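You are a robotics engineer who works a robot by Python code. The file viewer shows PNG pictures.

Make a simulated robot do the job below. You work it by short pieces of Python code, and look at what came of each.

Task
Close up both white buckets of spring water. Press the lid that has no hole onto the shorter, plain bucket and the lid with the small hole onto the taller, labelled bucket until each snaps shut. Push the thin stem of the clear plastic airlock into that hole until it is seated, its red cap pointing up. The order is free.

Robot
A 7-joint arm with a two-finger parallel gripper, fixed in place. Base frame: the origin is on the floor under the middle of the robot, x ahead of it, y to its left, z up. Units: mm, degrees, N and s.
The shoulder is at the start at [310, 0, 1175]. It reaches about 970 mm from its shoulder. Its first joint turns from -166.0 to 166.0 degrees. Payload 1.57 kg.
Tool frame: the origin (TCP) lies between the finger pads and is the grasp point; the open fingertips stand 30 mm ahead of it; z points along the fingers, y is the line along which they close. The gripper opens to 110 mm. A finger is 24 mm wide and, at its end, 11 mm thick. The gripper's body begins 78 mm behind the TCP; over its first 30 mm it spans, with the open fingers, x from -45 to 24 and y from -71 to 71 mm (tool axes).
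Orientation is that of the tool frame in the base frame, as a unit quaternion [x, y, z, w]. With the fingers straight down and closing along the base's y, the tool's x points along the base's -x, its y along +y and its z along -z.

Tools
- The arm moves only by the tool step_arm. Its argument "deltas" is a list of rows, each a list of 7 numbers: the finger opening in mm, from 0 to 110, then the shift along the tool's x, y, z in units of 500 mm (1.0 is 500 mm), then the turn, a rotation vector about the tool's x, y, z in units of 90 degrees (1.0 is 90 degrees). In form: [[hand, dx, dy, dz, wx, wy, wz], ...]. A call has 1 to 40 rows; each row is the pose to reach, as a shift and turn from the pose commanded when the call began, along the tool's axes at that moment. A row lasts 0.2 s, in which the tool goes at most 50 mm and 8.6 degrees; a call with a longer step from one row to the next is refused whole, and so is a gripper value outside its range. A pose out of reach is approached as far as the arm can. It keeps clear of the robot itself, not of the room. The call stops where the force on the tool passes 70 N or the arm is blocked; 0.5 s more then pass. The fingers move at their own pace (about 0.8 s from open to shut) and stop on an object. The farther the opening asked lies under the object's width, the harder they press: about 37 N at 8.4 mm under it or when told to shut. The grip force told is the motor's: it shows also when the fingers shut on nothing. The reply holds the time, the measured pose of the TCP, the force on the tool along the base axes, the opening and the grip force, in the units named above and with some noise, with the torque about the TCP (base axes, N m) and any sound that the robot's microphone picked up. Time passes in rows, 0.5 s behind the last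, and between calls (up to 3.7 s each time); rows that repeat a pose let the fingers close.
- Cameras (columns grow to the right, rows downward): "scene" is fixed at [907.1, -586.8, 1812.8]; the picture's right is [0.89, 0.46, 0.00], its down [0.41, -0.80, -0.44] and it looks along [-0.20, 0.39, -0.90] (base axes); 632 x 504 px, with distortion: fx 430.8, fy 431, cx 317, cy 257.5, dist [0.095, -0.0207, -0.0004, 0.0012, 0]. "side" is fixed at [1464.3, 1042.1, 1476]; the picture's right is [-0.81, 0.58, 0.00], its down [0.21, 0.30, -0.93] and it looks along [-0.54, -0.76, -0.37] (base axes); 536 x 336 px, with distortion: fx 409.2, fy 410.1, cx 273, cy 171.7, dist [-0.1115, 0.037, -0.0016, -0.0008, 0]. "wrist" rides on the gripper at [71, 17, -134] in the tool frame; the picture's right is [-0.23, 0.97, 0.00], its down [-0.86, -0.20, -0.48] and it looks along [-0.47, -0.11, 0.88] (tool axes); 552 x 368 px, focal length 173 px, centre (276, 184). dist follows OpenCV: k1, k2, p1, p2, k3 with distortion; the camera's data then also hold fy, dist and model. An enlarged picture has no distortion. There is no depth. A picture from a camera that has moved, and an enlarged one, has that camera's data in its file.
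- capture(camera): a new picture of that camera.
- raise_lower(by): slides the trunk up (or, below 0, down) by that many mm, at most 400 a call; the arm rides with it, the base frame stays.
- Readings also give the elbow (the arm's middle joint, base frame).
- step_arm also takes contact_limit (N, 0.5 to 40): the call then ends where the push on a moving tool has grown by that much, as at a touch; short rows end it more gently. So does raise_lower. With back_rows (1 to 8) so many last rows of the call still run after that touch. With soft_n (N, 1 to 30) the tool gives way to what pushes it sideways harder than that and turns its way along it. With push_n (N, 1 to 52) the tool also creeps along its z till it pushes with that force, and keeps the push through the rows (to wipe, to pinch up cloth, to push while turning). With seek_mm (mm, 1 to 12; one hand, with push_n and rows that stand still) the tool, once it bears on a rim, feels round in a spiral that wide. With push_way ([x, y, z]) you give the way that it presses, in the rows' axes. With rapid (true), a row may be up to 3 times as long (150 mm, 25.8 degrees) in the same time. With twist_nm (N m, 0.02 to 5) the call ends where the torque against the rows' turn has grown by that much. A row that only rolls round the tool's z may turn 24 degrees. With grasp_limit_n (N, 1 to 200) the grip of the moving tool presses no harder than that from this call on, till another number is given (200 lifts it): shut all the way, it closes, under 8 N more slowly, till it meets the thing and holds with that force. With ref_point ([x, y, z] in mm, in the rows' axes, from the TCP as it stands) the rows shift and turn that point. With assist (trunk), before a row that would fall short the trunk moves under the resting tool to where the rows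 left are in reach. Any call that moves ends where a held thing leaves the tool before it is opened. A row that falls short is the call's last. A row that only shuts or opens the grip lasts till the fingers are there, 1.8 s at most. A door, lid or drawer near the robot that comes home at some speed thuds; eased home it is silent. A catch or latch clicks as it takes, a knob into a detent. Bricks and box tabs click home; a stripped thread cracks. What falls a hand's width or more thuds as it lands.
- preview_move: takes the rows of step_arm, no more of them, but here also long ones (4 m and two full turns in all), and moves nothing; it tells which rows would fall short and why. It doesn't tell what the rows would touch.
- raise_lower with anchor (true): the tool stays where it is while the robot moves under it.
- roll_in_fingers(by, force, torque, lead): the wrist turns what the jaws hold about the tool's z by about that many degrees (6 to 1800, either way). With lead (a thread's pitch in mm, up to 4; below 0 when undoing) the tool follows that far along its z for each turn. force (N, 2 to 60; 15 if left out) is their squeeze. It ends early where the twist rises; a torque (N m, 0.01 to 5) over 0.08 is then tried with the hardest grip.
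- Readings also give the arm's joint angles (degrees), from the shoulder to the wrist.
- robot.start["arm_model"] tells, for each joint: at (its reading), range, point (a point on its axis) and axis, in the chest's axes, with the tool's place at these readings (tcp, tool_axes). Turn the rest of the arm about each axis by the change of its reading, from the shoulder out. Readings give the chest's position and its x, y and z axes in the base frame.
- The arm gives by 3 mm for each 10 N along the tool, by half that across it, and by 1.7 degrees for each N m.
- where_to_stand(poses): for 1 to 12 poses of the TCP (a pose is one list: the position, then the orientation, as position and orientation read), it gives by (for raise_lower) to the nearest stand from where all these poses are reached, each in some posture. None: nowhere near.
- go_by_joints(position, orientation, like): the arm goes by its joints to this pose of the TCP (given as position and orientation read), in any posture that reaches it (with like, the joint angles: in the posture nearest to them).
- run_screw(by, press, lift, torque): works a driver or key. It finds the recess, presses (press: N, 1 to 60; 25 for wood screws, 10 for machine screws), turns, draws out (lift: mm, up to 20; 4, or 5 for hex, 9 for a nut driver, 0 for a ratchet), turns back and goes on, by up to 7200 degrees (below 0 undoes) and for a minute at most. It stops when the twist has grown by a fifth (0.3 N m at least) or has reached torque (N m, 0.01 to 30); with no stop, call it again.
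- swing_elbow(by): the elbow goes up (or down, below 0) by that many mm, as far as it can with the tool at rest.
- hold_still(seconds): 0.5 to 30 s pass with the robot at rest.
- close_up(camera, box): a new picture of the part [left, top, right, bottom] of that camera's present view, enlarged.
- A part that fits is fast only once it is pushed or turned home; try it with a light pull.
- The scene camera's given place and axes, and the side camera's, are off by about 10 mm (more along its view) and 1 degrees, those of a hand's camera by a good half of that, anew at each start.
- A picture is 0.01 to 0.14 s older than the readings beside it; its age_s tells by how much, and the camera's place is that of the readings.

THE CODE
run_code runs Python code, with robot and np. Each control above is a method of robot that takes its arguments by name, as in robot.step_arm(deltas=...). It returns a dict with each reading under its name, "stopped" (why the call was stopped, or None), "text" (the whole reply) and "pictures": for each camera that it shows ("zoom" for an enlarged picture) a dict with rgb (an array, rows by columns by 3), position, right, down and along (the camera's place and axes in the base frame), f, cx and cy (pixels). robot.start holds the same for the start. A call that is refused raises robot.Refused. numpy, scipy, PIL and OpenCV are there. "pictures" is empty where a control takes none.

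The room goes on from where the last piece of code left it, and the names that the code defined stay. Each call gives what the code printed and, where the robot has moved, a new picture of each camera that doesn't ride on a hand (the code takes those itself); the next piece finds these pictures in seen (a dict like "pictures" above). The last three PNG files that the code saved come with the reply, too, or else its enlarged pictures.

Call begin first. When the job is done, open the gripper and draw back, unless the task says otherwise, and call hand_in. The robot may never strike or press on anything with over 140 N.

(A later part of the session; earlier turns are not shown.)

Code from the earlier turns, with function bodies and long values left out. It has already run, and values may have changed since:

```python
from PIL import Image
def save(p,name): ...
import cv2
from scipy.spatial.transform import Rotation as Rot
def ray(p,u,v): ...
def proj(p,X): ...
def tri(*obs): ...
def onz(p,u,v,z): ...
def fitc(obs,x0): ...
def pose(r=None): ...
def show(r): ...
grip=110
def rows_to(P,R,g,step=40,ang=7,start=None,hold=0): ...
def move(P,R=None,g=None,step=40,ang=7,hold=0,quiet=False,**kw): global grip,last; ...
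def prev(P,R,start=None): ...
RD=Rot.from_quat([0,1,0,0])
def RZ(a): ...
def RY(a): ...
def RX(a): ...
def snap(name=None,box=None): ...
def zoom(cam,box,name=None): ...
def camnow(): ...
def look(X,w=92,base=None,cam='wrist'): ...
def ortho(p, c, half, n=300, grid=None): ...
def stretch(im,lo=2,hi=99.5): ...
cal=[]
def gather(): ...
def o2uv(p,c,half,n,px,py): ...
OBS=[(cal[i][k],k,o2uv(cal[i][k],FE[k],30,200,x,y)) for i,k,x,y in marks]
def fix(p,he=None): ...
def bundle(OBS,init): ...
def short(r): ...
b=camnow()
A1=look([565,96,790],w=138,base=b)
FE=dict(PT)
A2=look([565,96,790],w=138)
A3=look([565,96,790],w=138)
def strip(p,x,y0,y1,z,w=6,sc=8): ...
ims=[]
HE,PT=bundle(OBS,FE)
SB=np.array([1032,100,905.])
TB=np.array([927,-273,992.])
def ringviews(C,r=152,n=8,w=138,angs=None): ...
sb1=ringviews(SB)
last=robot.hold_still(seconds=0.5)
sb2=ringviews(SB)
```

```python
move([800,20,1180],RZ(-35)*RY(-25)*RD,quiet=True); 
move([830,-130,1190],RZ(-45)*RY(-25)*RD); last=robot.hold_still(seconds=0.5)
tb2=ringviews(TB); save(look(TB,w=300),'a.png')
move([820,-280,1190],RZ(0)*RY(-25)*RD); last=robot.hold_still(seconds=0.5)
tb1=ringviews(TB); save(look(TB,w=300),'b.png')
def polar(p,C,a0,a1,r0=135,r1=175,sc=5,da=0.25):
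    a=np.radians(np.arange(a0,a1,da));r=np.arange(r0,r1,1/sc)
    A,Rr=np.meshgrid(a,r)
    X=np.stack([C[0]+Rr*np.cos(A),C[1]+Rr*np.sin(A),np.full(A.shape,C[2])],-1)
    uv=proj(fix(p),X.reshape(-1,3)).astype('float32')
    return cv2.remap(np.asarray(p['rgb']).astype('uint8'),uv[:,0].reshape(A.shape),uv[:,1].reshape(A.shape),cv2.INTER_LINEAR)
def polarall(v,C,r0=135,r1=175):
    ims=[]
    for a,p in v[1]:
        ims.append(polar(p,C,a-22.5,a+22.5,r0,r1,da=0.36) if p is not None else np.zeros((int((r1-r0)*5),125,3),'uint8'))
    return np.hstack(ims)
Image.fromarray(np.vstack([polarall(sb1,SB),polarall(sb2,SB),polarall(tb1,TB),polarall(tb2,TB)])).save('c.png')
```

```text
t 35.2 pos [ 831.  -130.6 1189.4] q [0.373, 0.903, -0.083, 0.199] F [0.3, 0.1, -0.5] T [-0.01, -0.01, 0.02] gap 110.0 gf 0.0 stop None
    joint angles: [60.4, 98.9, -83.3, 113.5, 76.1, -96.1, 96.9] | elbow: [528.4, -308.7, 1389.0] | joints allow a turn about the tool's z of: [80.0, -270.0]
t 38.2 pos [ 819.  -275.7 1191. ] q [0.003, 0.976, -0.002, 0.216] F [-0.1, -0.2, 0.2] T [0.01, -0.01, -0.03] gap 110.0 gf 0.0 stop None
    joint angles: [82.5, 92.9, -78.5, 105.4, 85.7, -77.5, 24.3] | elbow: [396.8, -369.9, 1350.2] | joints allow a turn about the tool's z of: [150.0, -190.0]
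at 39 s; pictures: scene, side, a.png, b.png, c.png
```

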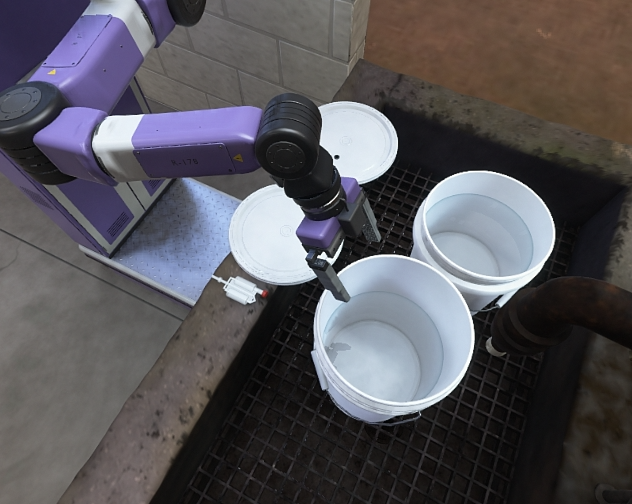

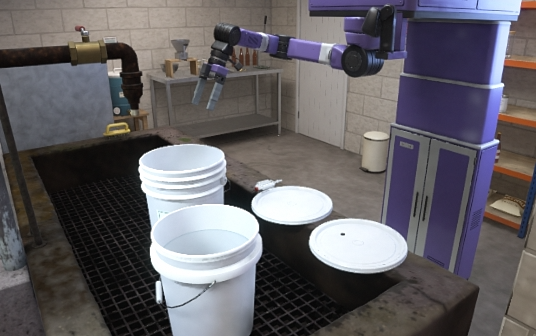

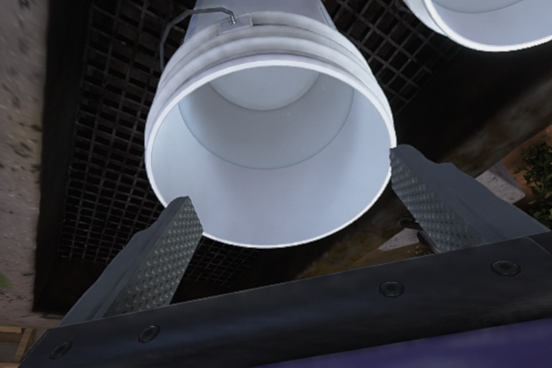

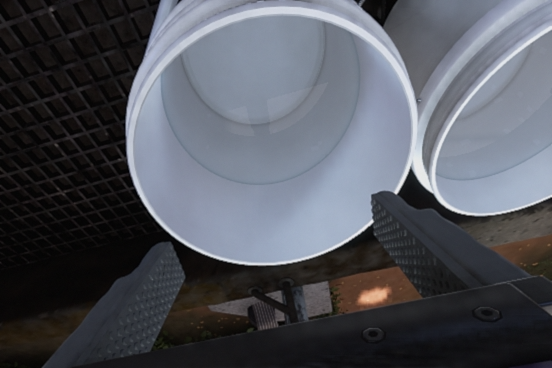

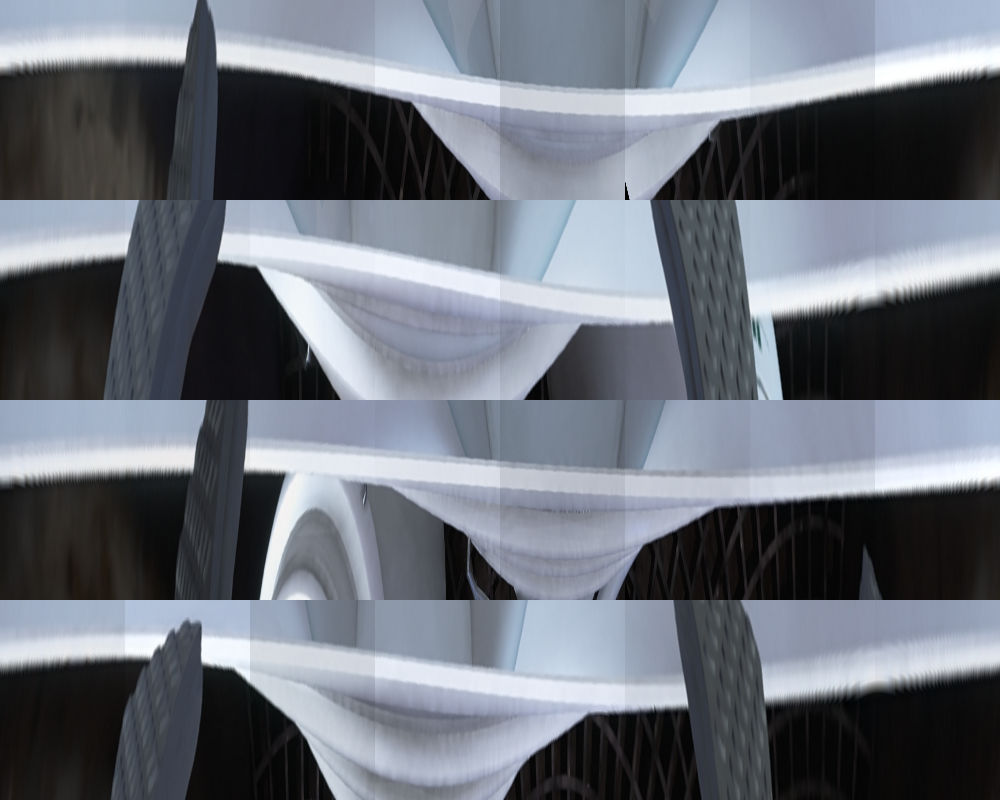

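```python
def ringobs(v,C,marks):
    out=[]
    for px,py in marks:
        a=-22.5+0.36*px;r=135+py/5;p=fix(v[1][int(px//125)][1])
        X=C+r*np.array([np.cos(np.radians(a)),np.sin(np.radians(a)),0])
        out.append((p,[tuple(proj(p,X)[0])]))
    return out
o=ringobs(sb1,SB,[(30,54),(130,47),(280,59),(400,80),(560,102),(680,100),(800,82),(940,60)])+ringobs(sb2,SB,[(30,59),(100,46),(300,58),(420,84),(560,107),(640,111),(820,101),(950,73)])
sfit=fitc(o,list(SB)+[150]);print(sfit)
o=ringobs(tb1,TB,[(30,72),(150,63),(300,63),(420,73),(560,86),(700,92),(820,87),(950,77)])+ringobs(tb2,TB,[(30,54),(110,47),(300,56),(420,72),(560,91),(650,96),(820,88),(950,69)])
tfit=fitc(o,list(TB)+[150]);print(tfit)
move([680,-60,1130],RY(-10)*RD,quiet=True)
move([565,63.5,880],RD,g=34)
move([565,63.5,845],RD,step=15,hold=2)
b=camnow();save(b,'a.png');save(look([565,63.5,792],w=120,base=b),'b.png')
```

```text
(array([1024.6,   98.4,  907.8,  149. ]), array([ 0. , -0.8, -0.9, -0.6, -0.1, -0.3, -0.9, -0.8,  0.9,  0. ,  0.6,  1.1,  0.3, -0.2,  0.9,  0.7]))
(array([ 923.1, -275.1,  993.5,  149.1]), array([ 1.9,  1.3,  0.2, -0.3, -0.4,  0. ,  0.5,  1.3, -1.8, -1.6, -0.1,  0.3,  0.3, -0.1, -0.5, -1. ]))
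t 43.2 pos [562.5  63.1 881.1] q [-0.001, 1.0, 0.001, 0.0] F [0.5, 0.8, 0.1] T [-0.01, -0.03, 0.03] gap 34.4 gf 0.0 stop None
    joint angles: [55.1, 71.6, -121.9, 139.8, 53.9, -85.2, 91.5] | elbow: [540.5, -272.0, 1175.5] | joints allow a turn about the tool's z of: [110.0, -290.0]
t 44.2 pos [563.9  62.8 843.3] q [0.0, 1.0, 0.001, -0.001] F [-0.7, 0.8, -0.2] T [0.0, -0.01, -0.02] gap 34.4 gf 0.1 stop None
    mean force: [-0.14, 0.3, -0.37] | joint angles: [55.4, 68.9, -126.1, 135.3, 49.5, -82.4, 89.6] | elbow: [534.0, -269.6, 1157.2] | joints allow a turn about the tool's z of: [120.0, -290.0]
at 44 s; pictures: scene, side, a.png, b.png
```

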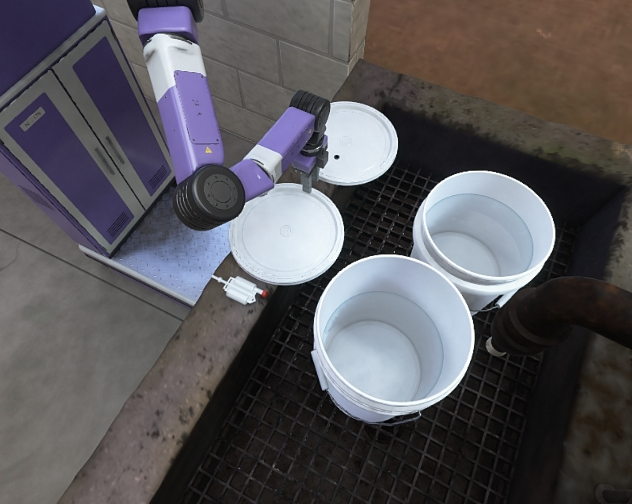

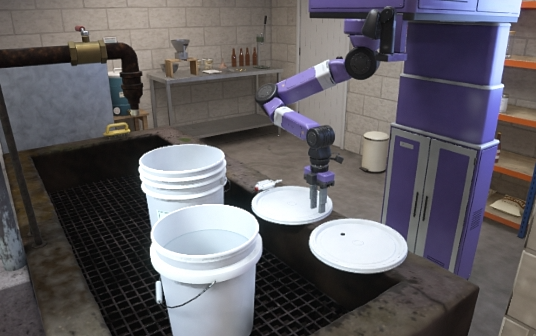

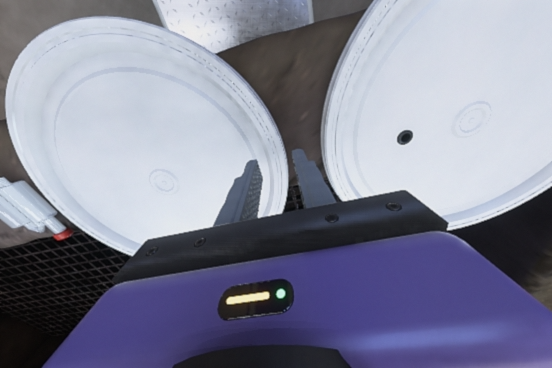

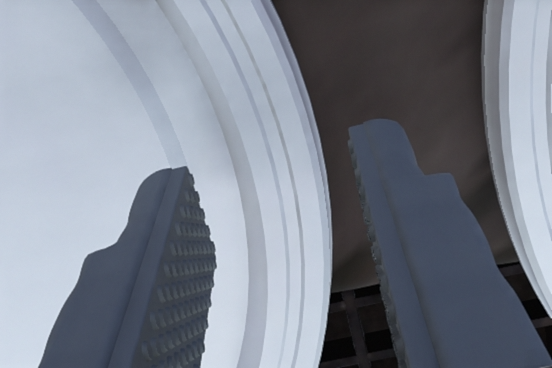

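```python
SB=sfit[0][:3];TB=tfit[0][:3]
move([565,63.5,822],RD,step=10)
move([565,63.5,805],RD,step=1.5,contact_limit=3)
last=robot.hold_still(seconds=0.6);show(last)
b=camnow();save(look([565,63.5,792],w=120,base=b),'b.png')
```

```text
t 45.2 pos [566.5  64.5 822.2] q [0.0, 1.0, 0.001, -0.001] F [0.4, -0.1, 0.4] T [0.01, -0.02, 0.0] gap 34.4 gf 0.1 stop None
    joint angles: [54.8, 67.9, -128.4, 132.3, 47.6, -80.0, 89.1] | elbow: [535.1, -266.6, 1149.2] | joints allow a turn about the tool's z of: [130.0, -290.0]
t 47.4 pos [563.7  65.1 814.1] q [-0.001, 1.0, -0.004, 0.001] F [-0.9, 0.5, 0.6] T [-0.03, -0.01, 0.03] gap 34.4 gf 0.2 stop stopped in row 8: the force on the tool changed by as much as was asked; the commanded pose now lies on the row's line, as far along as the tool got
    joint angles: [54.6, 67.2, -129.3, 131.6, 46.3, -80.0, 89.3] | elbow: [529.6, -259.7, 1144.4] | joints allow a turn about the tool's z of: [140.0, -290.0] | stopped in row 8: the force on the tool changed by as much as was asked; the commanded pose now lies on the row's line, as far along as the tool got
t 48.0 pos [564.   65.  814.1] q [-0.001, 1.0, -0.003, 0.001] F [-0.7, -1.6, -0.2] T [0.04, -0.01, 0.02] gap 34.4 gf 0.1 stop None
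    mean force: [-0.09, -0.06, 0.43] | joint angles: [54.7, 67.2, -129.3, 131.5, 46.3, -80.0, 89.2] | elbow: [529.6, -259.7, 1144.4]
at 48 s; pictures: scene, side, b.png
```

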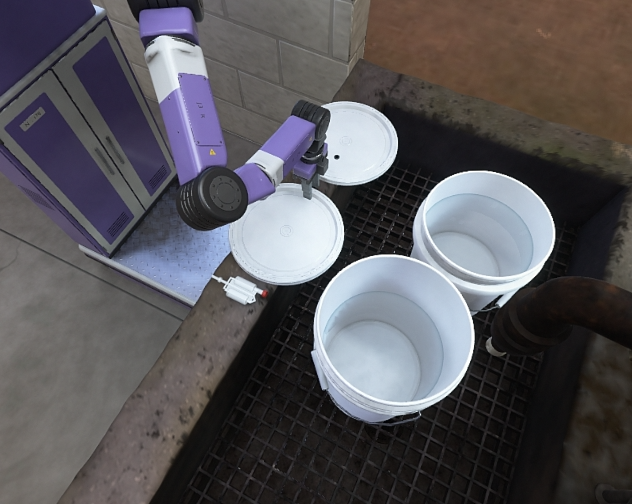

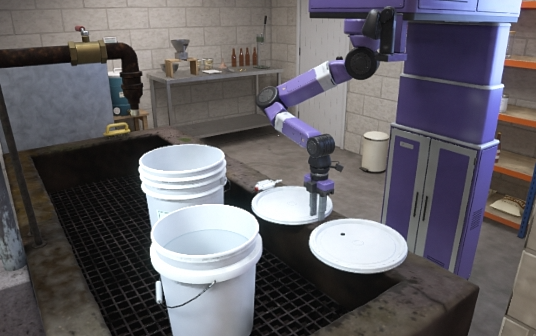

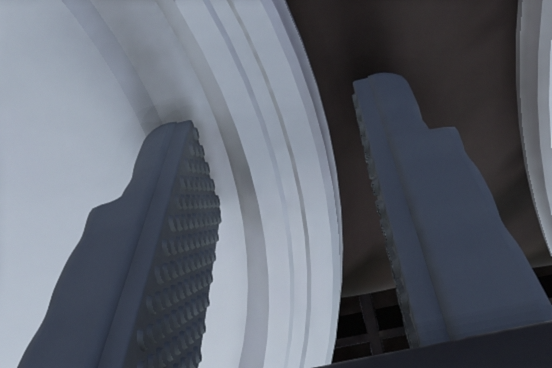

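```python
def rel(d=(0,0,0),w=(0,0,0),g=None,step=20,ang=5,hold=0,quiet=False,**kw):
    # shift d and turn w (deg rotvec) in base axes, from the commanded pose
    global last,grip
    if g is not None: grip=g
    R0=pose()[1];dd=R0.inv().apply(np.array(d,float));ww=R0.inv().apply(np.array(w,float))
    n=max(1,int(np.ceil(max(np.linalg.norm(dd)/step,np.linalg.norm(ww)/ang))))
    rows=[[float(grip)]+list(map(float,dd*k/n/500))+list(map(float,ww*k/n/90)) for k in range(1,n+1)]
    rows+= [rows[-1]]*hold
    last=robot.step_arm(deltas=rows,**kw)
    if not quiet or short(last): show(last)
    return last
rel((0.8,-1.5,0))
rel(g=24,hold=2)
rel(g=0,hold=4)
b=camnow();save(look([565,63.5,792],w=120,base=b),'a.png')
rel((0,0,8),step=2,hold=4)
b=camnow();save(look([565,63.5,792],w=120,base=b),'b.png')
zoom('side',[240,160,360,240],'c.png');
```

```text
t 48.4 pos [566.2  63.4 813.6] q [-0.001, 1.0, -0.003, 0.001] F [-0.2, -0.3, 1.6] T [0.02, 0.01, 0.0] gap 34.4 gf 0.0 stop None
    joint angles: [54.8, 67.3, -129.3, 131.4, 46.4, -79.8, 89.0] | elbow: [533.8, -261.8, 1147.0] | joints allow a turn about the tool's z of: [140.0, -290.0]
t 49.6 pos [565.   61.5 814.3] q [0.0, 1.0, -0.004, 0.001] F [0.2, -1.4, -0.3] T [-0.07, 0.0, -0.07] gap 26.2 gf 7.8 stop None
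    mean force: [-0.06, -0.49, 0.21] | joint angles: [54.8, 67.3, -129.3, 131.5, 46.4, -80.0, 89.2] | elbow: [531.4, -262.8, 1142.5] | joints allow a turn about the tool's z of: [140.0, -290.0]
t 51.0 pos [565.5  61.6 814.3] q [0.001, 1.0, -0.004, 0.001] F [0.6, 1.0, 0.3] T [-0.2, -0.09, -0.08] gap 25.7 gf 35.0 stop None
    mean force: [-0.39, 0.1, 0.05] | joint angles: [54.8, 67.3, -129.2, 131.4, 46.5, -80.1, 89.2] | elbow: [531.4, -262.8, 1142.5] | joints allow a turn about the tool's z of: [140.0, -290.0]
t 52.7 pos [565.9  62.  822.8] q [0.0, 1.0, -0.003, 0.0] F [0.0, 0.4, -0.2] T [-0.06, 0.02, -0.03] gap 25.5 gf 34.1 stop None
    mean force: [-0.21, -0.02, -1.05] | joint angles: [54.9, 67.7, -128.4, 132.4, 47.3, -80.7, 89.3] | elbow: [532.6, -263.2, 1149.1] | joints allow a turn about the tool's z of: [130.0, -290.0]
at 53 s; pictures: scene, side, a.png, b.png, c.png
```

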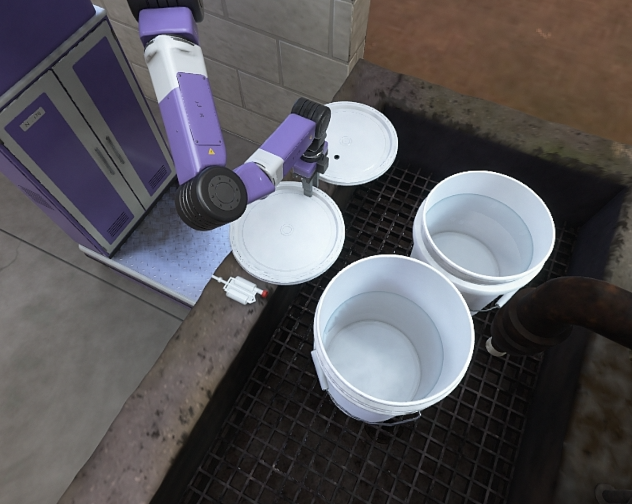

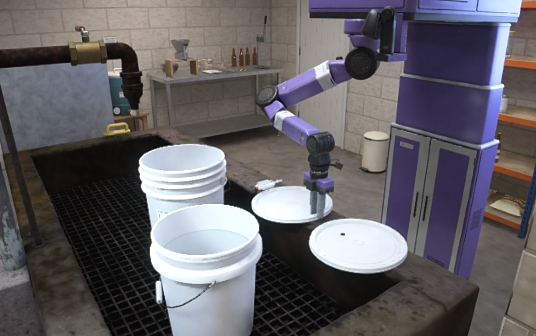

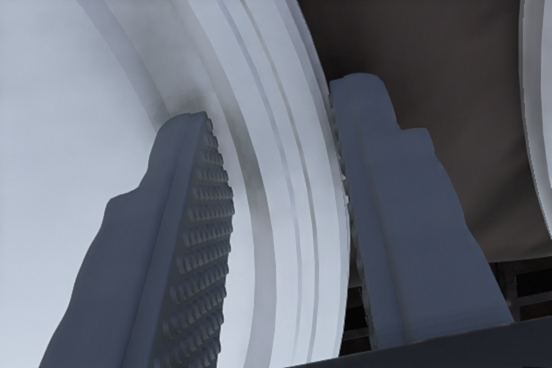

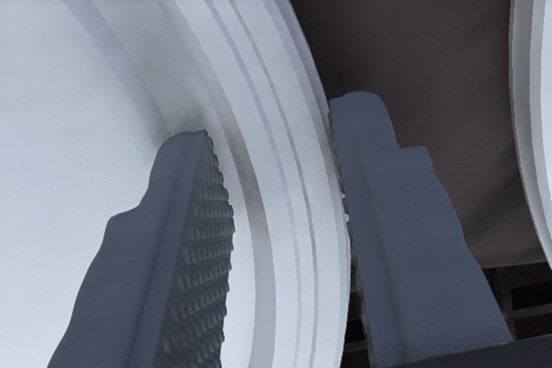

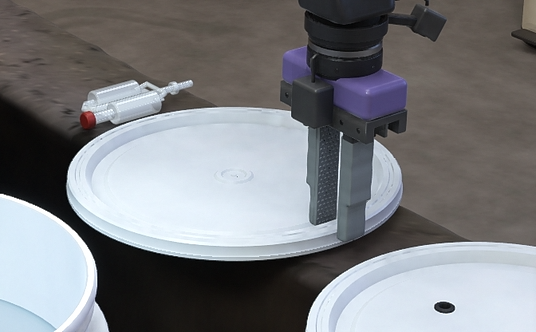

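```python
for i in range(3):
    rel((0,0,8),step=2,hold=4)
b=camnow();save(b,'a.png');save(look([565,63.5,816],w=120,base=b),'b.png')
zoom('side',[240,160,360,240],'c.png');
```

```text
t 54.4 pos [566.6  63.  830.3] q [0.001, 1.0, -0.002, 0.0] F [1.2, -0.1, -2.6] T [0.11, -0.02, -0.03] gap 25.5 gf 33.9 stop None
    mean force: [0.22, -0.18, -1.59] | joint angles: [55.1, 68.3, -127.5, 133.4, 48.3, -81.1, 89.3] | elbow: [532.2, -266.7, 1152.1] | joints allow a turn about the tool's z of: [130.0, -290.0]
t 56.3 pos [565.8  62.4 838.8] q [0.001, 1.0, -0.001, 0.0] F [0.2, 0.8, -1.5] T [0.11, -0.02, 0.0] gap 25.4 gf 32.4 stop None
    mean force: [-0.22, -0.02, -1.69] | joint angles: [55.1, 68.8, -126.6, 134.4, 49.2, -81.8, 89.5] | elbow: [536.4, -267.9, 1154.9] | joints allow a turn about the tool's z of: [120.0, -290.0]
t 58.2 pos [566.3  63.4 846.7] q [0.001, 1.0, 0.001, 0.0] F [-0.1, 0.2, -1.4] T [0.17, 0.03, 0.0] gap 25.3 gf 32.6 stop None
    mean force: [-0.28, 0.08, -1.35] | joint angles: [55.3, 69.2, -125.8, 135.3, 49.9, -82.4, 89.7] | elbow: [533.1, -269.6, 1157.1] | joints allow a turn about the tool's z of: [120.0, -290.0]
at 58 s; pictures: scene, side, a.png, b.png, c.png
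```

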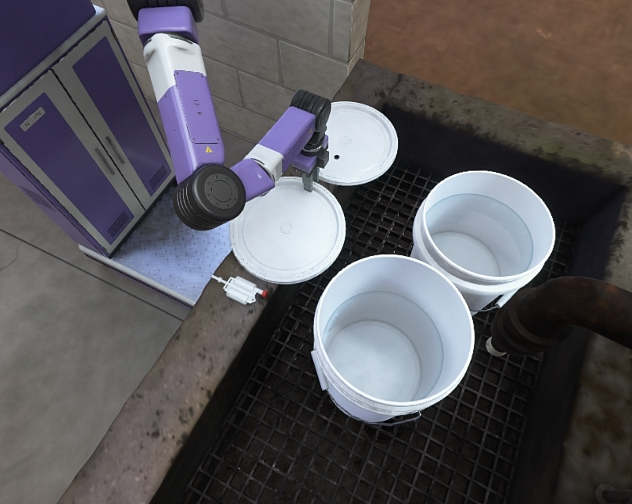

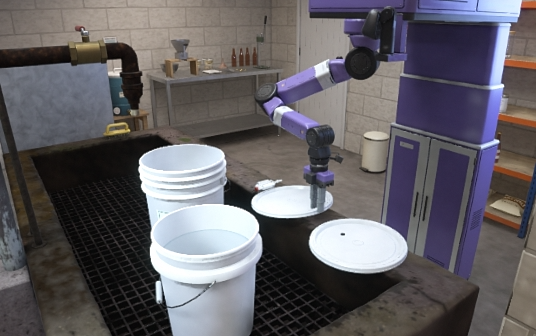

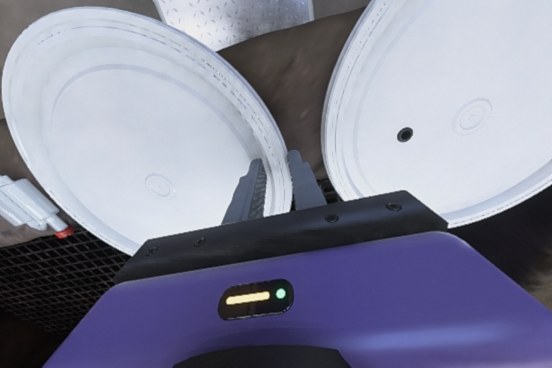

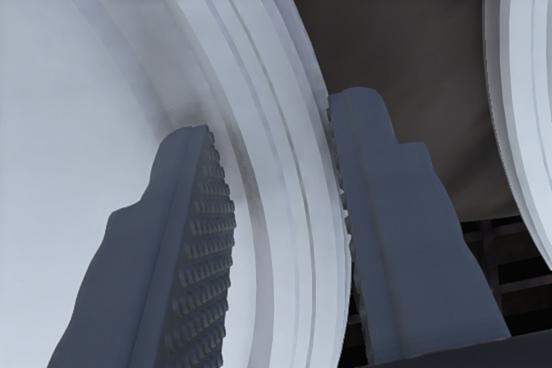

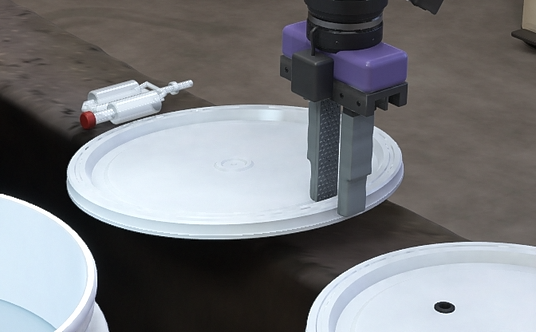

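```python
def turn_about(pt_tool,w,d=(0,0,0),step=5,ang=1.5,hold=3,**kw):
    return rel(d,w,step=step,ang=ang,hold=hold,ref_point=list(map(float,pt_tool)),**kw)
turn_about([0,0,28],(-4,0,0),(0,0,-18))
turn_about([0,0,28],(-4,0,0),(0,0,-2))
last=robot.hold_still(seconds=3);show(last)
b=camnow();save(b,'a.png');save(look([565,63.5,800],w=120,base=b),'b.png')
zoom('side',[240,160,360,240],'c.png');
```

```text
t 59.7 pos [565.6  64.1 827.8] q [0.003, 0.999, -0.038, 0.001] F [-0.1, 0.3, -1.5] T [-0.05, 0.02, -0.07] gap 25.2 gf 32.2 stop None
    mean force: [0.24, -0.14, -1.31] | joint angles: [51.4, 67.1, -126.9, 132.4, 48.1, -86.0, 92.3] | elbow: [547.7, -248.4, 1145.7] | joints allow a turn about the tool's z of: [120.0, -290.0]
t 61.0 pos [565.5  66.6 824.5] q [-0.001, 0.998, -0.07, 0.0] F [-0.2, 0.2, -2.9] T [0.26, 0.03, 0.0] gap 24.8 gf 31.0 stop None
    mean force: [0.21, -0.19, -1.47] | joint angles: [47.8, 66.3, -126.1, 131.1, 48.9, -89.9, 94.1] | elbow: [564.3, -229.9, 1141.4] | joints allow a turn about the tool's z of: [110.0, -290.0]
t 64.0 pos [565.5  66.5 824.5] q [-0.001, 0.998, -0.07, 0.0] F [0.6, 0.5, -1.3] T [0.17, 0.02, 0.0] gap 24.8 gf 30.4 stop None
    mean force: [0.04, 0.15, -1.7] | joint angles: [47.7, 66.3, -126.1, 131.0, 48.9, -89.9, 94.1] | elbow: [561.9, -229.3, 1140.3]
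at 64 s; pictures: scene, side, a.png, b.png, c.png
```

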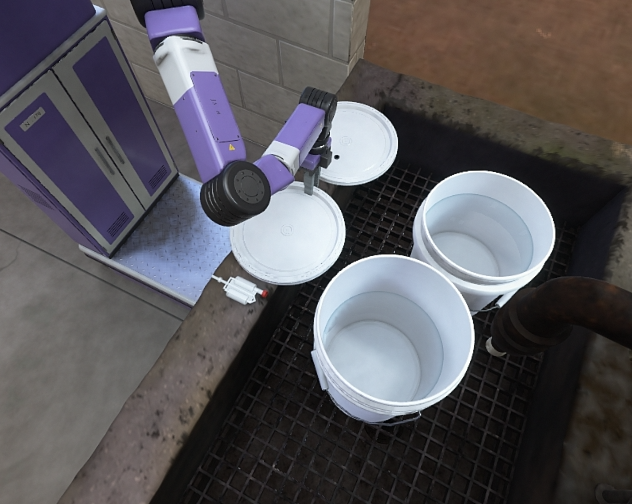

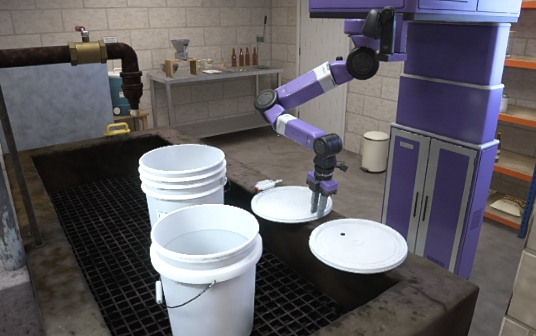

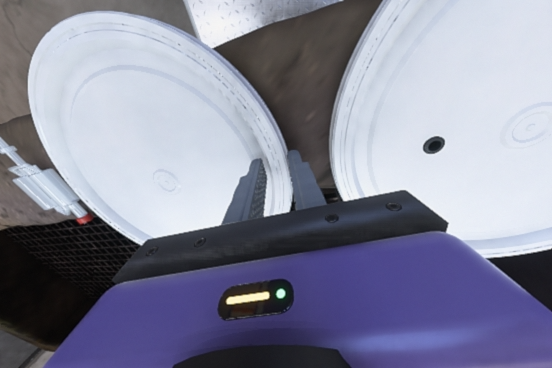

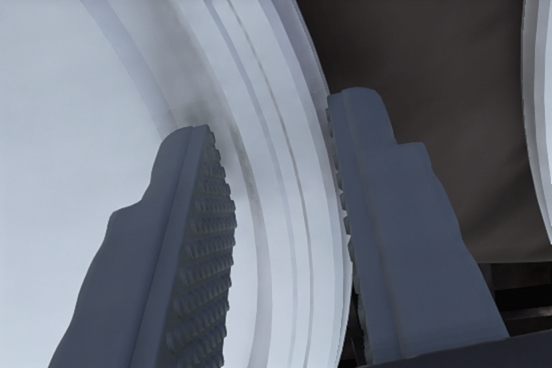

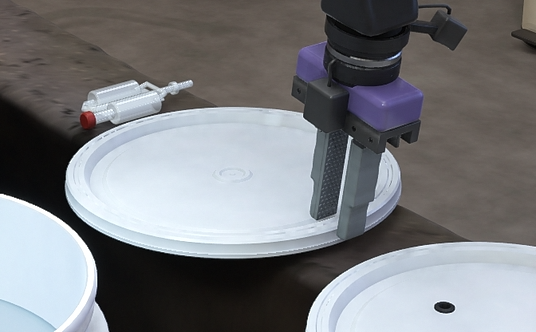

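```python
rel((0,0,-14),step=1.5,contact_limit=3)
rel(g=40,hold=3)
rel((0,6,45),step=15)
move([600,-40,900],RD,hold=2)
b=camnow();save(b,'a.png')
pcv=look([565,-83,783.6],base=b)
Image.fromarray(stretch(ortho(fix(pcv),[565,-83,783.6],30,400))).save('b.png')
```

```text
t 66.4 pos [565.5  67.3 816. ] q [-0.001, 0.997, -0.074, 0.0] F [-0.1, -0.1, 0.1] T [-0.05, -0.13, -0.2] gap 24.6 gf 31.0 stop stopped in row 9: the force on the tool changed by as much as was asked; the commanded pose now lies on the row's line, as far along as the tool got
    joint angles: [47.2, 65.7, -127.2, 129.6, 48.0, -89.1, 94.2] | elbow: [560.5, -227.7, 1136.7] | joints allow a turn about the tool's z of: [110.0, -290.0] | stopped in row 9: the force on the tool changed by as much as was asked; the commanded pose now lies on the row's line, as far along as the tool got
t 67.5 pos [565.5  66.8 815.8] q [-0.001, 0.997, -0.074, -0.001] F [0.1, 0.4, 0.0] T [0.01, -0.01, -0.01] gap 39.7 gf 0.1 stop None
    mean force: [-0.12, 0.09, 0.17] | joint angles: [47.3, 65.7, -127.3, 129.6, 48.0, -89.1, 94.1] | elbow: [560.5, -227.7, 1136.7] | joints allow a turn about the tool's z of: [110.0, -290.0]
t 68.7 pos [565.6  71.9 861.6] q [-0.001, 0.997, -0.074, -0.001] F [0.5, 0.0, 0.2] T [-0.01, -0.01, 0.0] gap 39.7 gf 0.1 stop None
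    joint angles: [46.7, 67.6, -121.7, 134.7, 53.0, -94.0, 95.8] | elbow: [572.1, -227.5, 1152.3] | joints allow a turn about the tool's z of: [90.0, -290.0]
t 70.8 pos [598.6 -39.  899. ] q [0.003, 1.0, 0.001, 0.001] F [0.2, -0.1, 0.0] T [0.05, 0.0, -0.03] gap 39.7 gf 0.1 stop None
    mean force: [0.08, -0.05, 0.47] | joint angles: [70.1, 80.6, -120.4, 136.5, 60.7, -76.8, 72.6] | elbow: [468.6, -338.7, 1237.5] | joints allow a turn about the tool's z of: [120.0, -270.0]
at 71 s; pictures: scene, side, a.png, b.png
```

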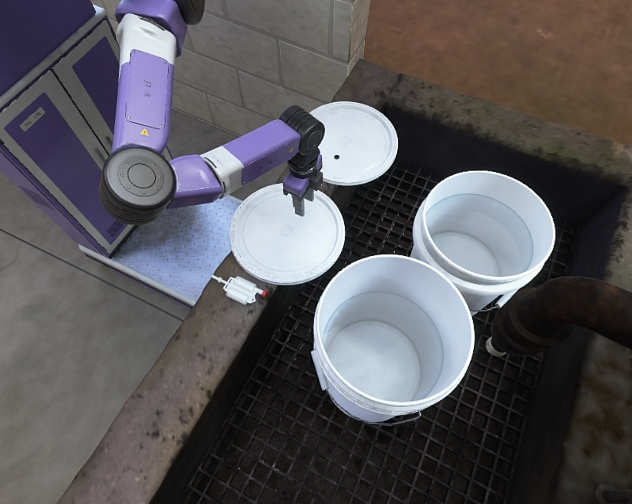

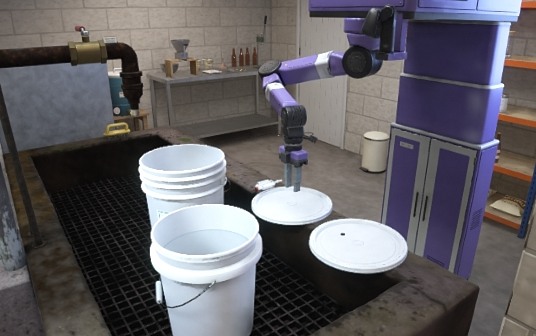

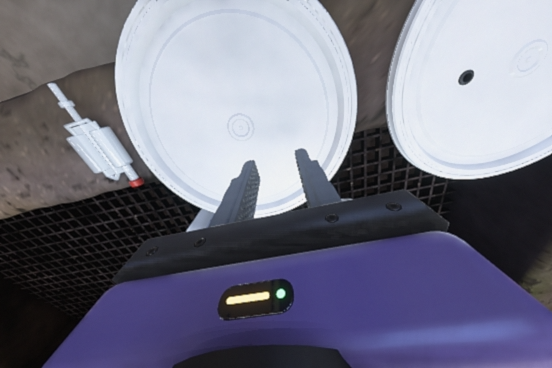

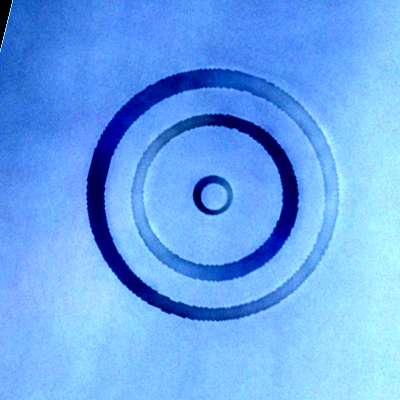

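```python
PC=np.array([567.0,-82.3,783.6])
im=ortho(fix(b),[600,0,774],250,750)
for x in range(400,851,50):
    u=int((x-350)*1.5);cv2.line(im,(u,0),(u,750),(255,0,0),1);cv2.putText(im,str(x),(u+2,12),0,0.4,(255,255,0),1)
Image.fromarray(im).save('a.png')
def gpose(C,phi,th=32,r=158.9,dz=19.3,back=0):
    R=RZ(phi-90)*RX(-th)*RD
    P=np.array(C)+np.array([r*np.cos(np.radians(phi)),r*np.sin(np.radians(phi)),dz])-back*R.apply([0,0,1])
    return P,R
def chain(poses):
    p0,R0=pose();rows=[]
    for P,R in poses:
        d=R0.inv().apply(np.array(P,float)-p0); w=(R0.inv()*R).as_rotvec(degrees=True)
        rows.append([float(grip)]+list(map(float,d/500))+list(map(float,w/90)))
    print(robot.preview_move(deltas=rows)['text'])
for ph2 in (140,160,180):
    chain([gpose(PC,55,back=60),gpose(PC,55),gpose(PC+[0,0,170],55),gpose([700,60,970],90),gpose([880,100,970],125),gpose([SB[0],SB[1],960],ph2),gpose([SB[0],SB[1],905],ph2)])
```

```text
every row is in reach
every row is in reach
every row is in reach
at 71 s; pictures: scene, side, a.png
```

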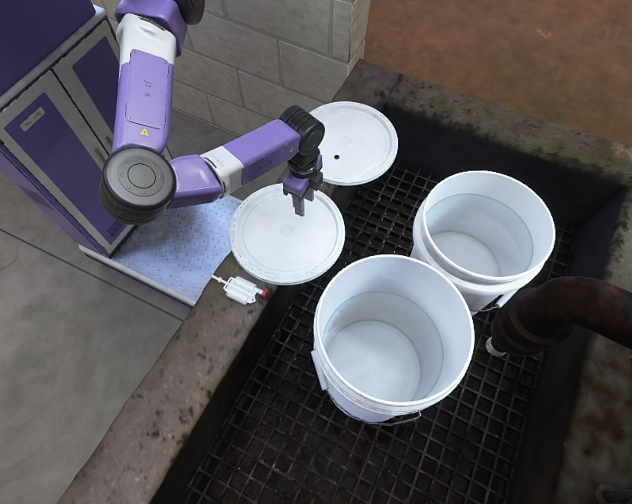

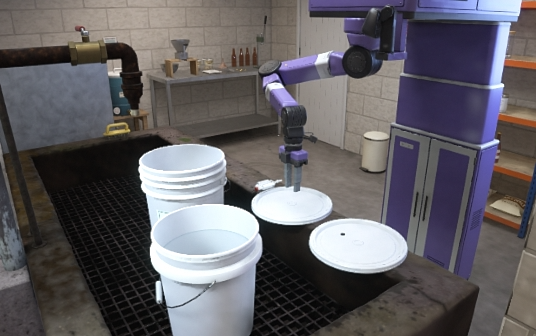

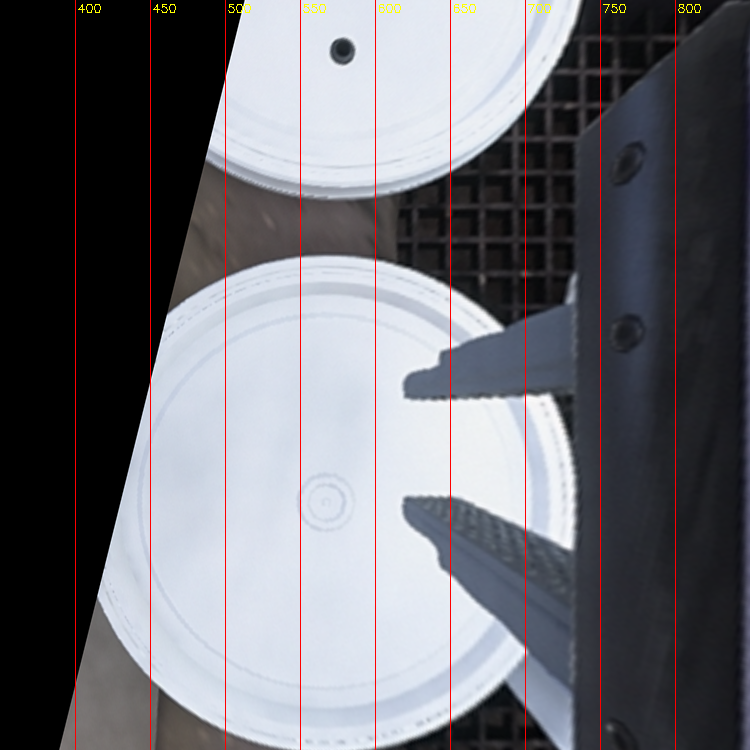

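```python
def settle(P,R,tol=0.7,n=3,**kw):
    # average the readings, then correct
    global last
    for i in range(n):
        ps=[];qs=[]
        for k in range(3):
            last=robot.hold_still(seconds=0.5);p,q=pose();ps.append(p);qs.append(q.as_quat())
        p=np.mean(ps,0);q=Rot.from_quat(qs).mean()
        e=np.array(P)-p;w=(R*q.inv()).as_rotvec(degrees=True)
        if np.linalg.norm(e)<tol and np.linalg.norm(w)<0.4: break
        rel(e,w,quiet=True,hold=1,**kw)
    print('settled',p,'err',e,w)
move(*gpose(PC,55,back=70),g=42)
P,R=gpose(PC,55,back=22);move(P,R,step=15);settle(P,R)
P,R=gpose(PC,55);rel(22*R.apply([0,0,1]),step=3,contact_limit=2.5,hold=1)
print(P)
last=robot.hold_still(seconds=0.5);show(last)
b=camnow();save(b,'a.png');save(look(P+25*R.apply([0,0,1]),w=120,base=b),'b.png')
zoom('side',[240,160,360,240],'c.png');
```

```text
t 73.4 pos [681.2  78.6 861.3] q [0.287, 0.918, -0.262, -0.082] F [0.3, 0.2, 0.3] T [0.01, 0.03, -0.03] gap 41.7 gf 0.1 stop None
    joint angles: [24.5, 72.9, -111.8, 95.7, 81.7, -100.7, 111.6] | elbow: [654.6, -117.1, 1191.5] | joints allow a turn about the tool's z of: [60.0, -280.0]
t 74.7 pos [663.5  56.6 821.3] q [0.289, 0.917, -0.261, -0.085] F [0.3, 0.5, -1.1] T [-0.01, 0.03, -0.01] gap 41.7 gf 0.1 stop None
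    joint angles: [27.3, 70.6, -116.3, 96.1, 78.5, -97.3, 111.6] | elbow: [643.2, -132.7, 1172.0] | joints allow a turn about the tool's z of: [60.0, -280.0]
settled [663.6  57.  820.2] err [1.2 0.4 1.4] [-0.1 -0.1 -0.5]
t 83.7 pos [657.4  48.4 803.7] q [0.29, 0.917, -0.26, -0.083] F [0.6, -0.6, 0.3] T [0.0, 0.01, 0.03] gap 41.7 gf 0.1 stop None
    joint angles: [28.5, 69.1, -117.9, 95.7, 76.1, -95.8, 111.1] | elbow: [634.2, -137.9, 1160.8] | joints allow a turn about the tool's z of: [70.0, -280.0]
[658.1  47.9 802.9]
t 84.2 pos [657.4  48.4 803.7] q [0.29, 0.917, -0.26, -0.083] F [-0.2, 0.0, -0.2] T [0.01, -0.02, -0.02] gap 41.7 gf 0.0 stop None
    mean force: [0.24, 0.07, -0.07] | joint angles: [28.5, 69.1, -117.9, 95.7, 76.1, -95.8, 111.1] | elbow: [634.2, -137.9, 1160.8]
at 84 s; pictures: scene, side, a.png, b.png, c.png
```

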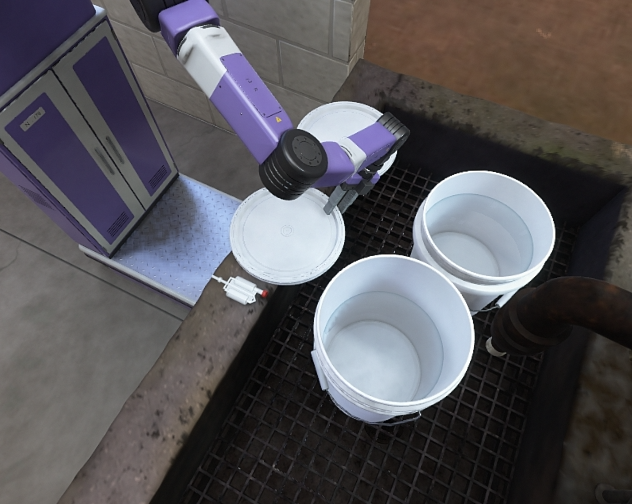

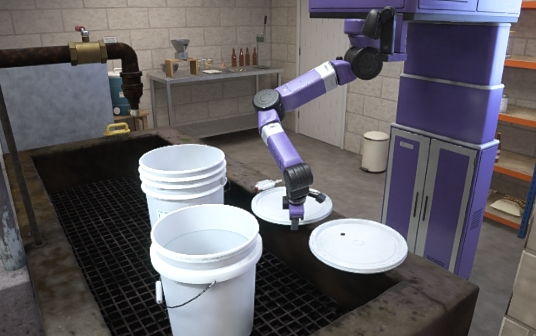

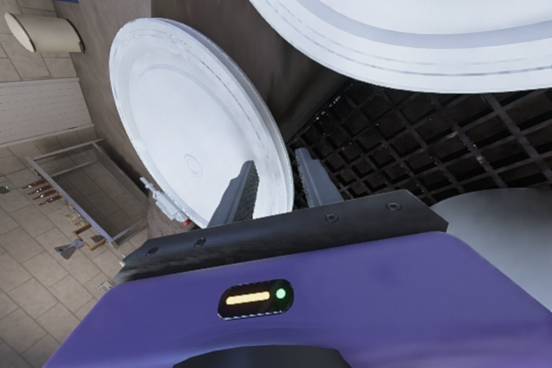

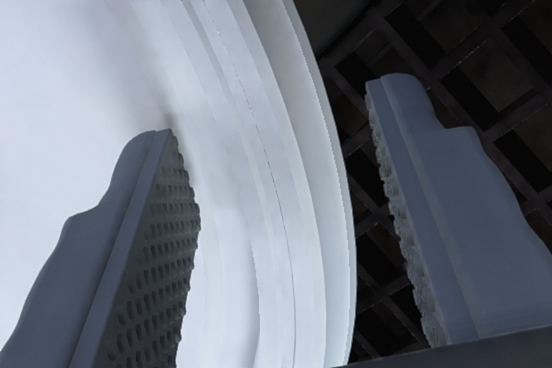

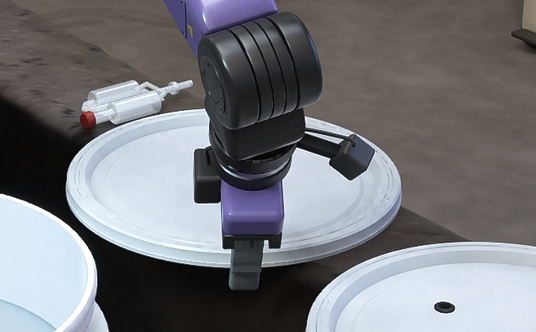

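```python
rel(g=30,hold=2)
rel(g=0,hold=4)
b=camnow();save(look(P+25*R.apply([0,0,1]),w=120,base=b),'a.png')
rel((0,0,8),step=2,hold=4)
rel((0,0,8),step=2,hold=4)
last=robot.hold_still(seconds=2);show(last)
b=camnow();save(look(pose()[0]+25*R.apply([0,0,1]),w=120,base=b),'b.png')
zoom('side',[240,160,360,240],'c.png');
```

```text
t 85.2 pos [656.9  48.5 803.7] q [0.291, 0.917, -0.261, -0.083] F [0.1, -1.5, 1.5] T [-0.05, 0.04, -0.03] gap 30.0 gf 0.9 stop None
    mean force: [-0.55, -0.46, 0.95] | joint angles: [28.5, 69.1, -117.9, 95.7, 76.2, -95.9, 111.2] | elbow: [635.5, -136.8, 1161.8] | joints allow a turn about the tool's z of: [70.0, -280.0]
t 86.6 pos [657.7  48.3 803.8] q [0.292, 0.916, -0.261, -0.081] F [0.2, -0.2, -0.5] T [-0.05, -0.09, -0.11] gap 27.9 gf 37.0 stop None
    mean force: [-0.15, -0.22, 0.56] | joint angles: [28.3, 69.0, -117.9, 95.6, 76.1, -96.0, 111.5] | elbow: [633.4, -133.4, 1163.0] | joints allow a turn about the tool's z of: [70.0, -280.0]
t 88.3 pos [658.1  47.2 811.1] q [0.292, 0.916, -0.262, -0.082] F [0.8, -0.1, -2.1] T [0.27, -0.18, 0.01] gap 27.8 gf 37.4 stop None
    mean force: [-0.09, -0.24, -2.18] | joint angles: [28.2, 70.1, -117.8, 96.3, 77.2, -96.2, 111.6] | elbow: [636.4, -137.9, 1165.5] | joints allow a turn about the tool's z of: [60.0, -280.0]
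t 90.0 pos [658.9  49.1 819. ] q [0.291, 0.916, -0.262, -0.082] F [-0.4, -0.6, -2.7] T [0.25, -0.18, 0.01] gap 27.8 gf 36.9 stop None
    mean force: [-0.06, -0.17, -1.81] | joint angles: [28.6, 70.6, -117.3, 97.3, 77.7, -96.8, 111.9] | elbow: [637.1, -141.6, 1171.4] | joints allow a turn about the tool's z of: [60.0, -280.0]
t 92.0 pos [658.9  49.2 819. ] q [0.291, 0.916, -0.262, -0.082] F [0.2, 0.3, -1.6] T [0.24, -0.16, 0.01] gap 27.8 gf 36.7 stop None
    mean force: [0.0, 0.08, -1.84] | joint angles: [28.6, 70.6, -117.3, 97.3, 77.6, -96.8, 111.9] | elbow: [637.1, -141.6, 1171.4]
at 92 s; pictures: scene, side, a.png, b.png, c.png
```

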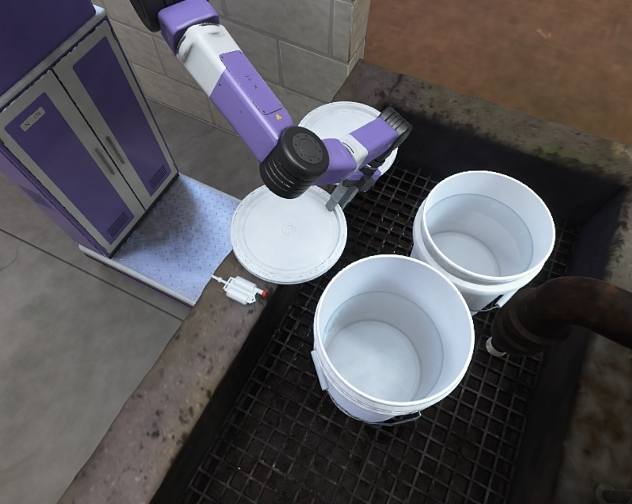

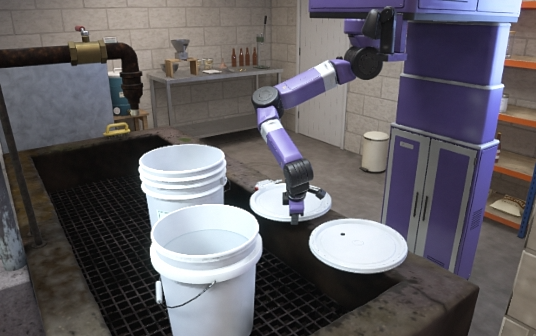

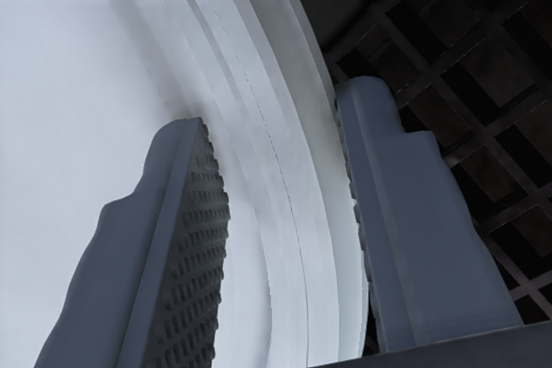

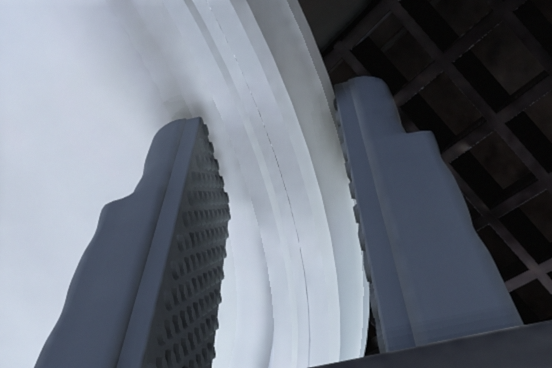

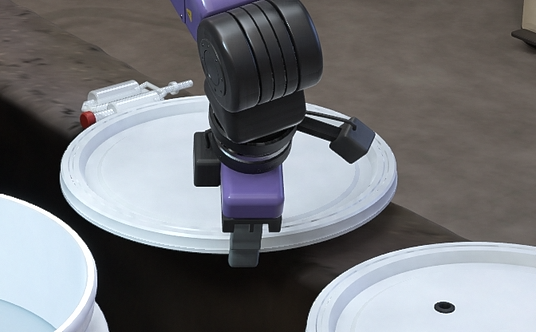

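```python
ref0=robot.close_up(camera='wrist',box=[60,0,390,220])['pictures']['zoom']
rel((0,0,160),step=12,hold=3)
last=robot.hold_still(seconds=1)
ref1=robot.close_up(camera='wrist',box=[60,0,390,220])['pictures']['zoom']
# predicted lid frame in the tool frame
Pg=np.array([657.7,48.3,803.8]);Rg=Rot.from_quat([0.292,0.916,-0.261,-0.081])
Lp=Rg.inv().apply(PC-Pg);Lr=Rg.inv()*RZ(55)   # lid x axis points at the grip
def lidnow():
    p,R=pose();return p+R.apply(Lp),R*Lr
PROF=[(155,8),(156.3,4.2),(157.5,-8)]
def circ(C,Rl,r,dz,angs):
    a=np.radians(np.asarray(angs,float));return C+Rl.apply(np.stack([r*np.cos(a),r*np.sin(a),np.full(a.shape,dz)],1))
def overlay(p,C,Rl,k=2):
    im=cv2.resize(np.asarray(p['rgb']).astype('uint8'),None,fx=k,fy=k,interpolation=cv2.INTER_CUBIC)
    for r,dz in PROF+[(0.1,0)]:
        for u,v in proj(p,circ(C,Rl,r,dz,np.arange(0,360,4))): cv2.circle(im,(int((u+.5)*k),int((v+.5)*k)),1,(255,0,0),-1)
    return im
C,Rl=lidnow();print(C,Rl.apply([0,0,1]))
Image.fromarray(overlay(fix(ref1),C,Rl)).save('a.png')
Image.fromarray(np.vstack([ref0['rgb'],ref1['rgb']]).astype('uint8')).save('b.png')
```

```text
t 95.5 pos [657.8  49.4 978.5] q [0.291, 0.916, -0.262, -0.082] F [0.0, 0.7, -2.5] T [0.25, -0.16, -0.02] gap 27.8 gf 37.2 stop None
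    mean force: [0.26, -0.16, -1.88] | joint angles: [29.4, 89.4, -111.5, 111.5, 96.2, -98.7, 117.5] | elbow: [661.2, -157.0, 1306.9] | joints allow a turn about the tool's z of: [50.0, -290.0]
[567.3 -81.4 958.7] [0. 0. 1.]
at 97 s; pictures: scene, side, a.png, b.png
```

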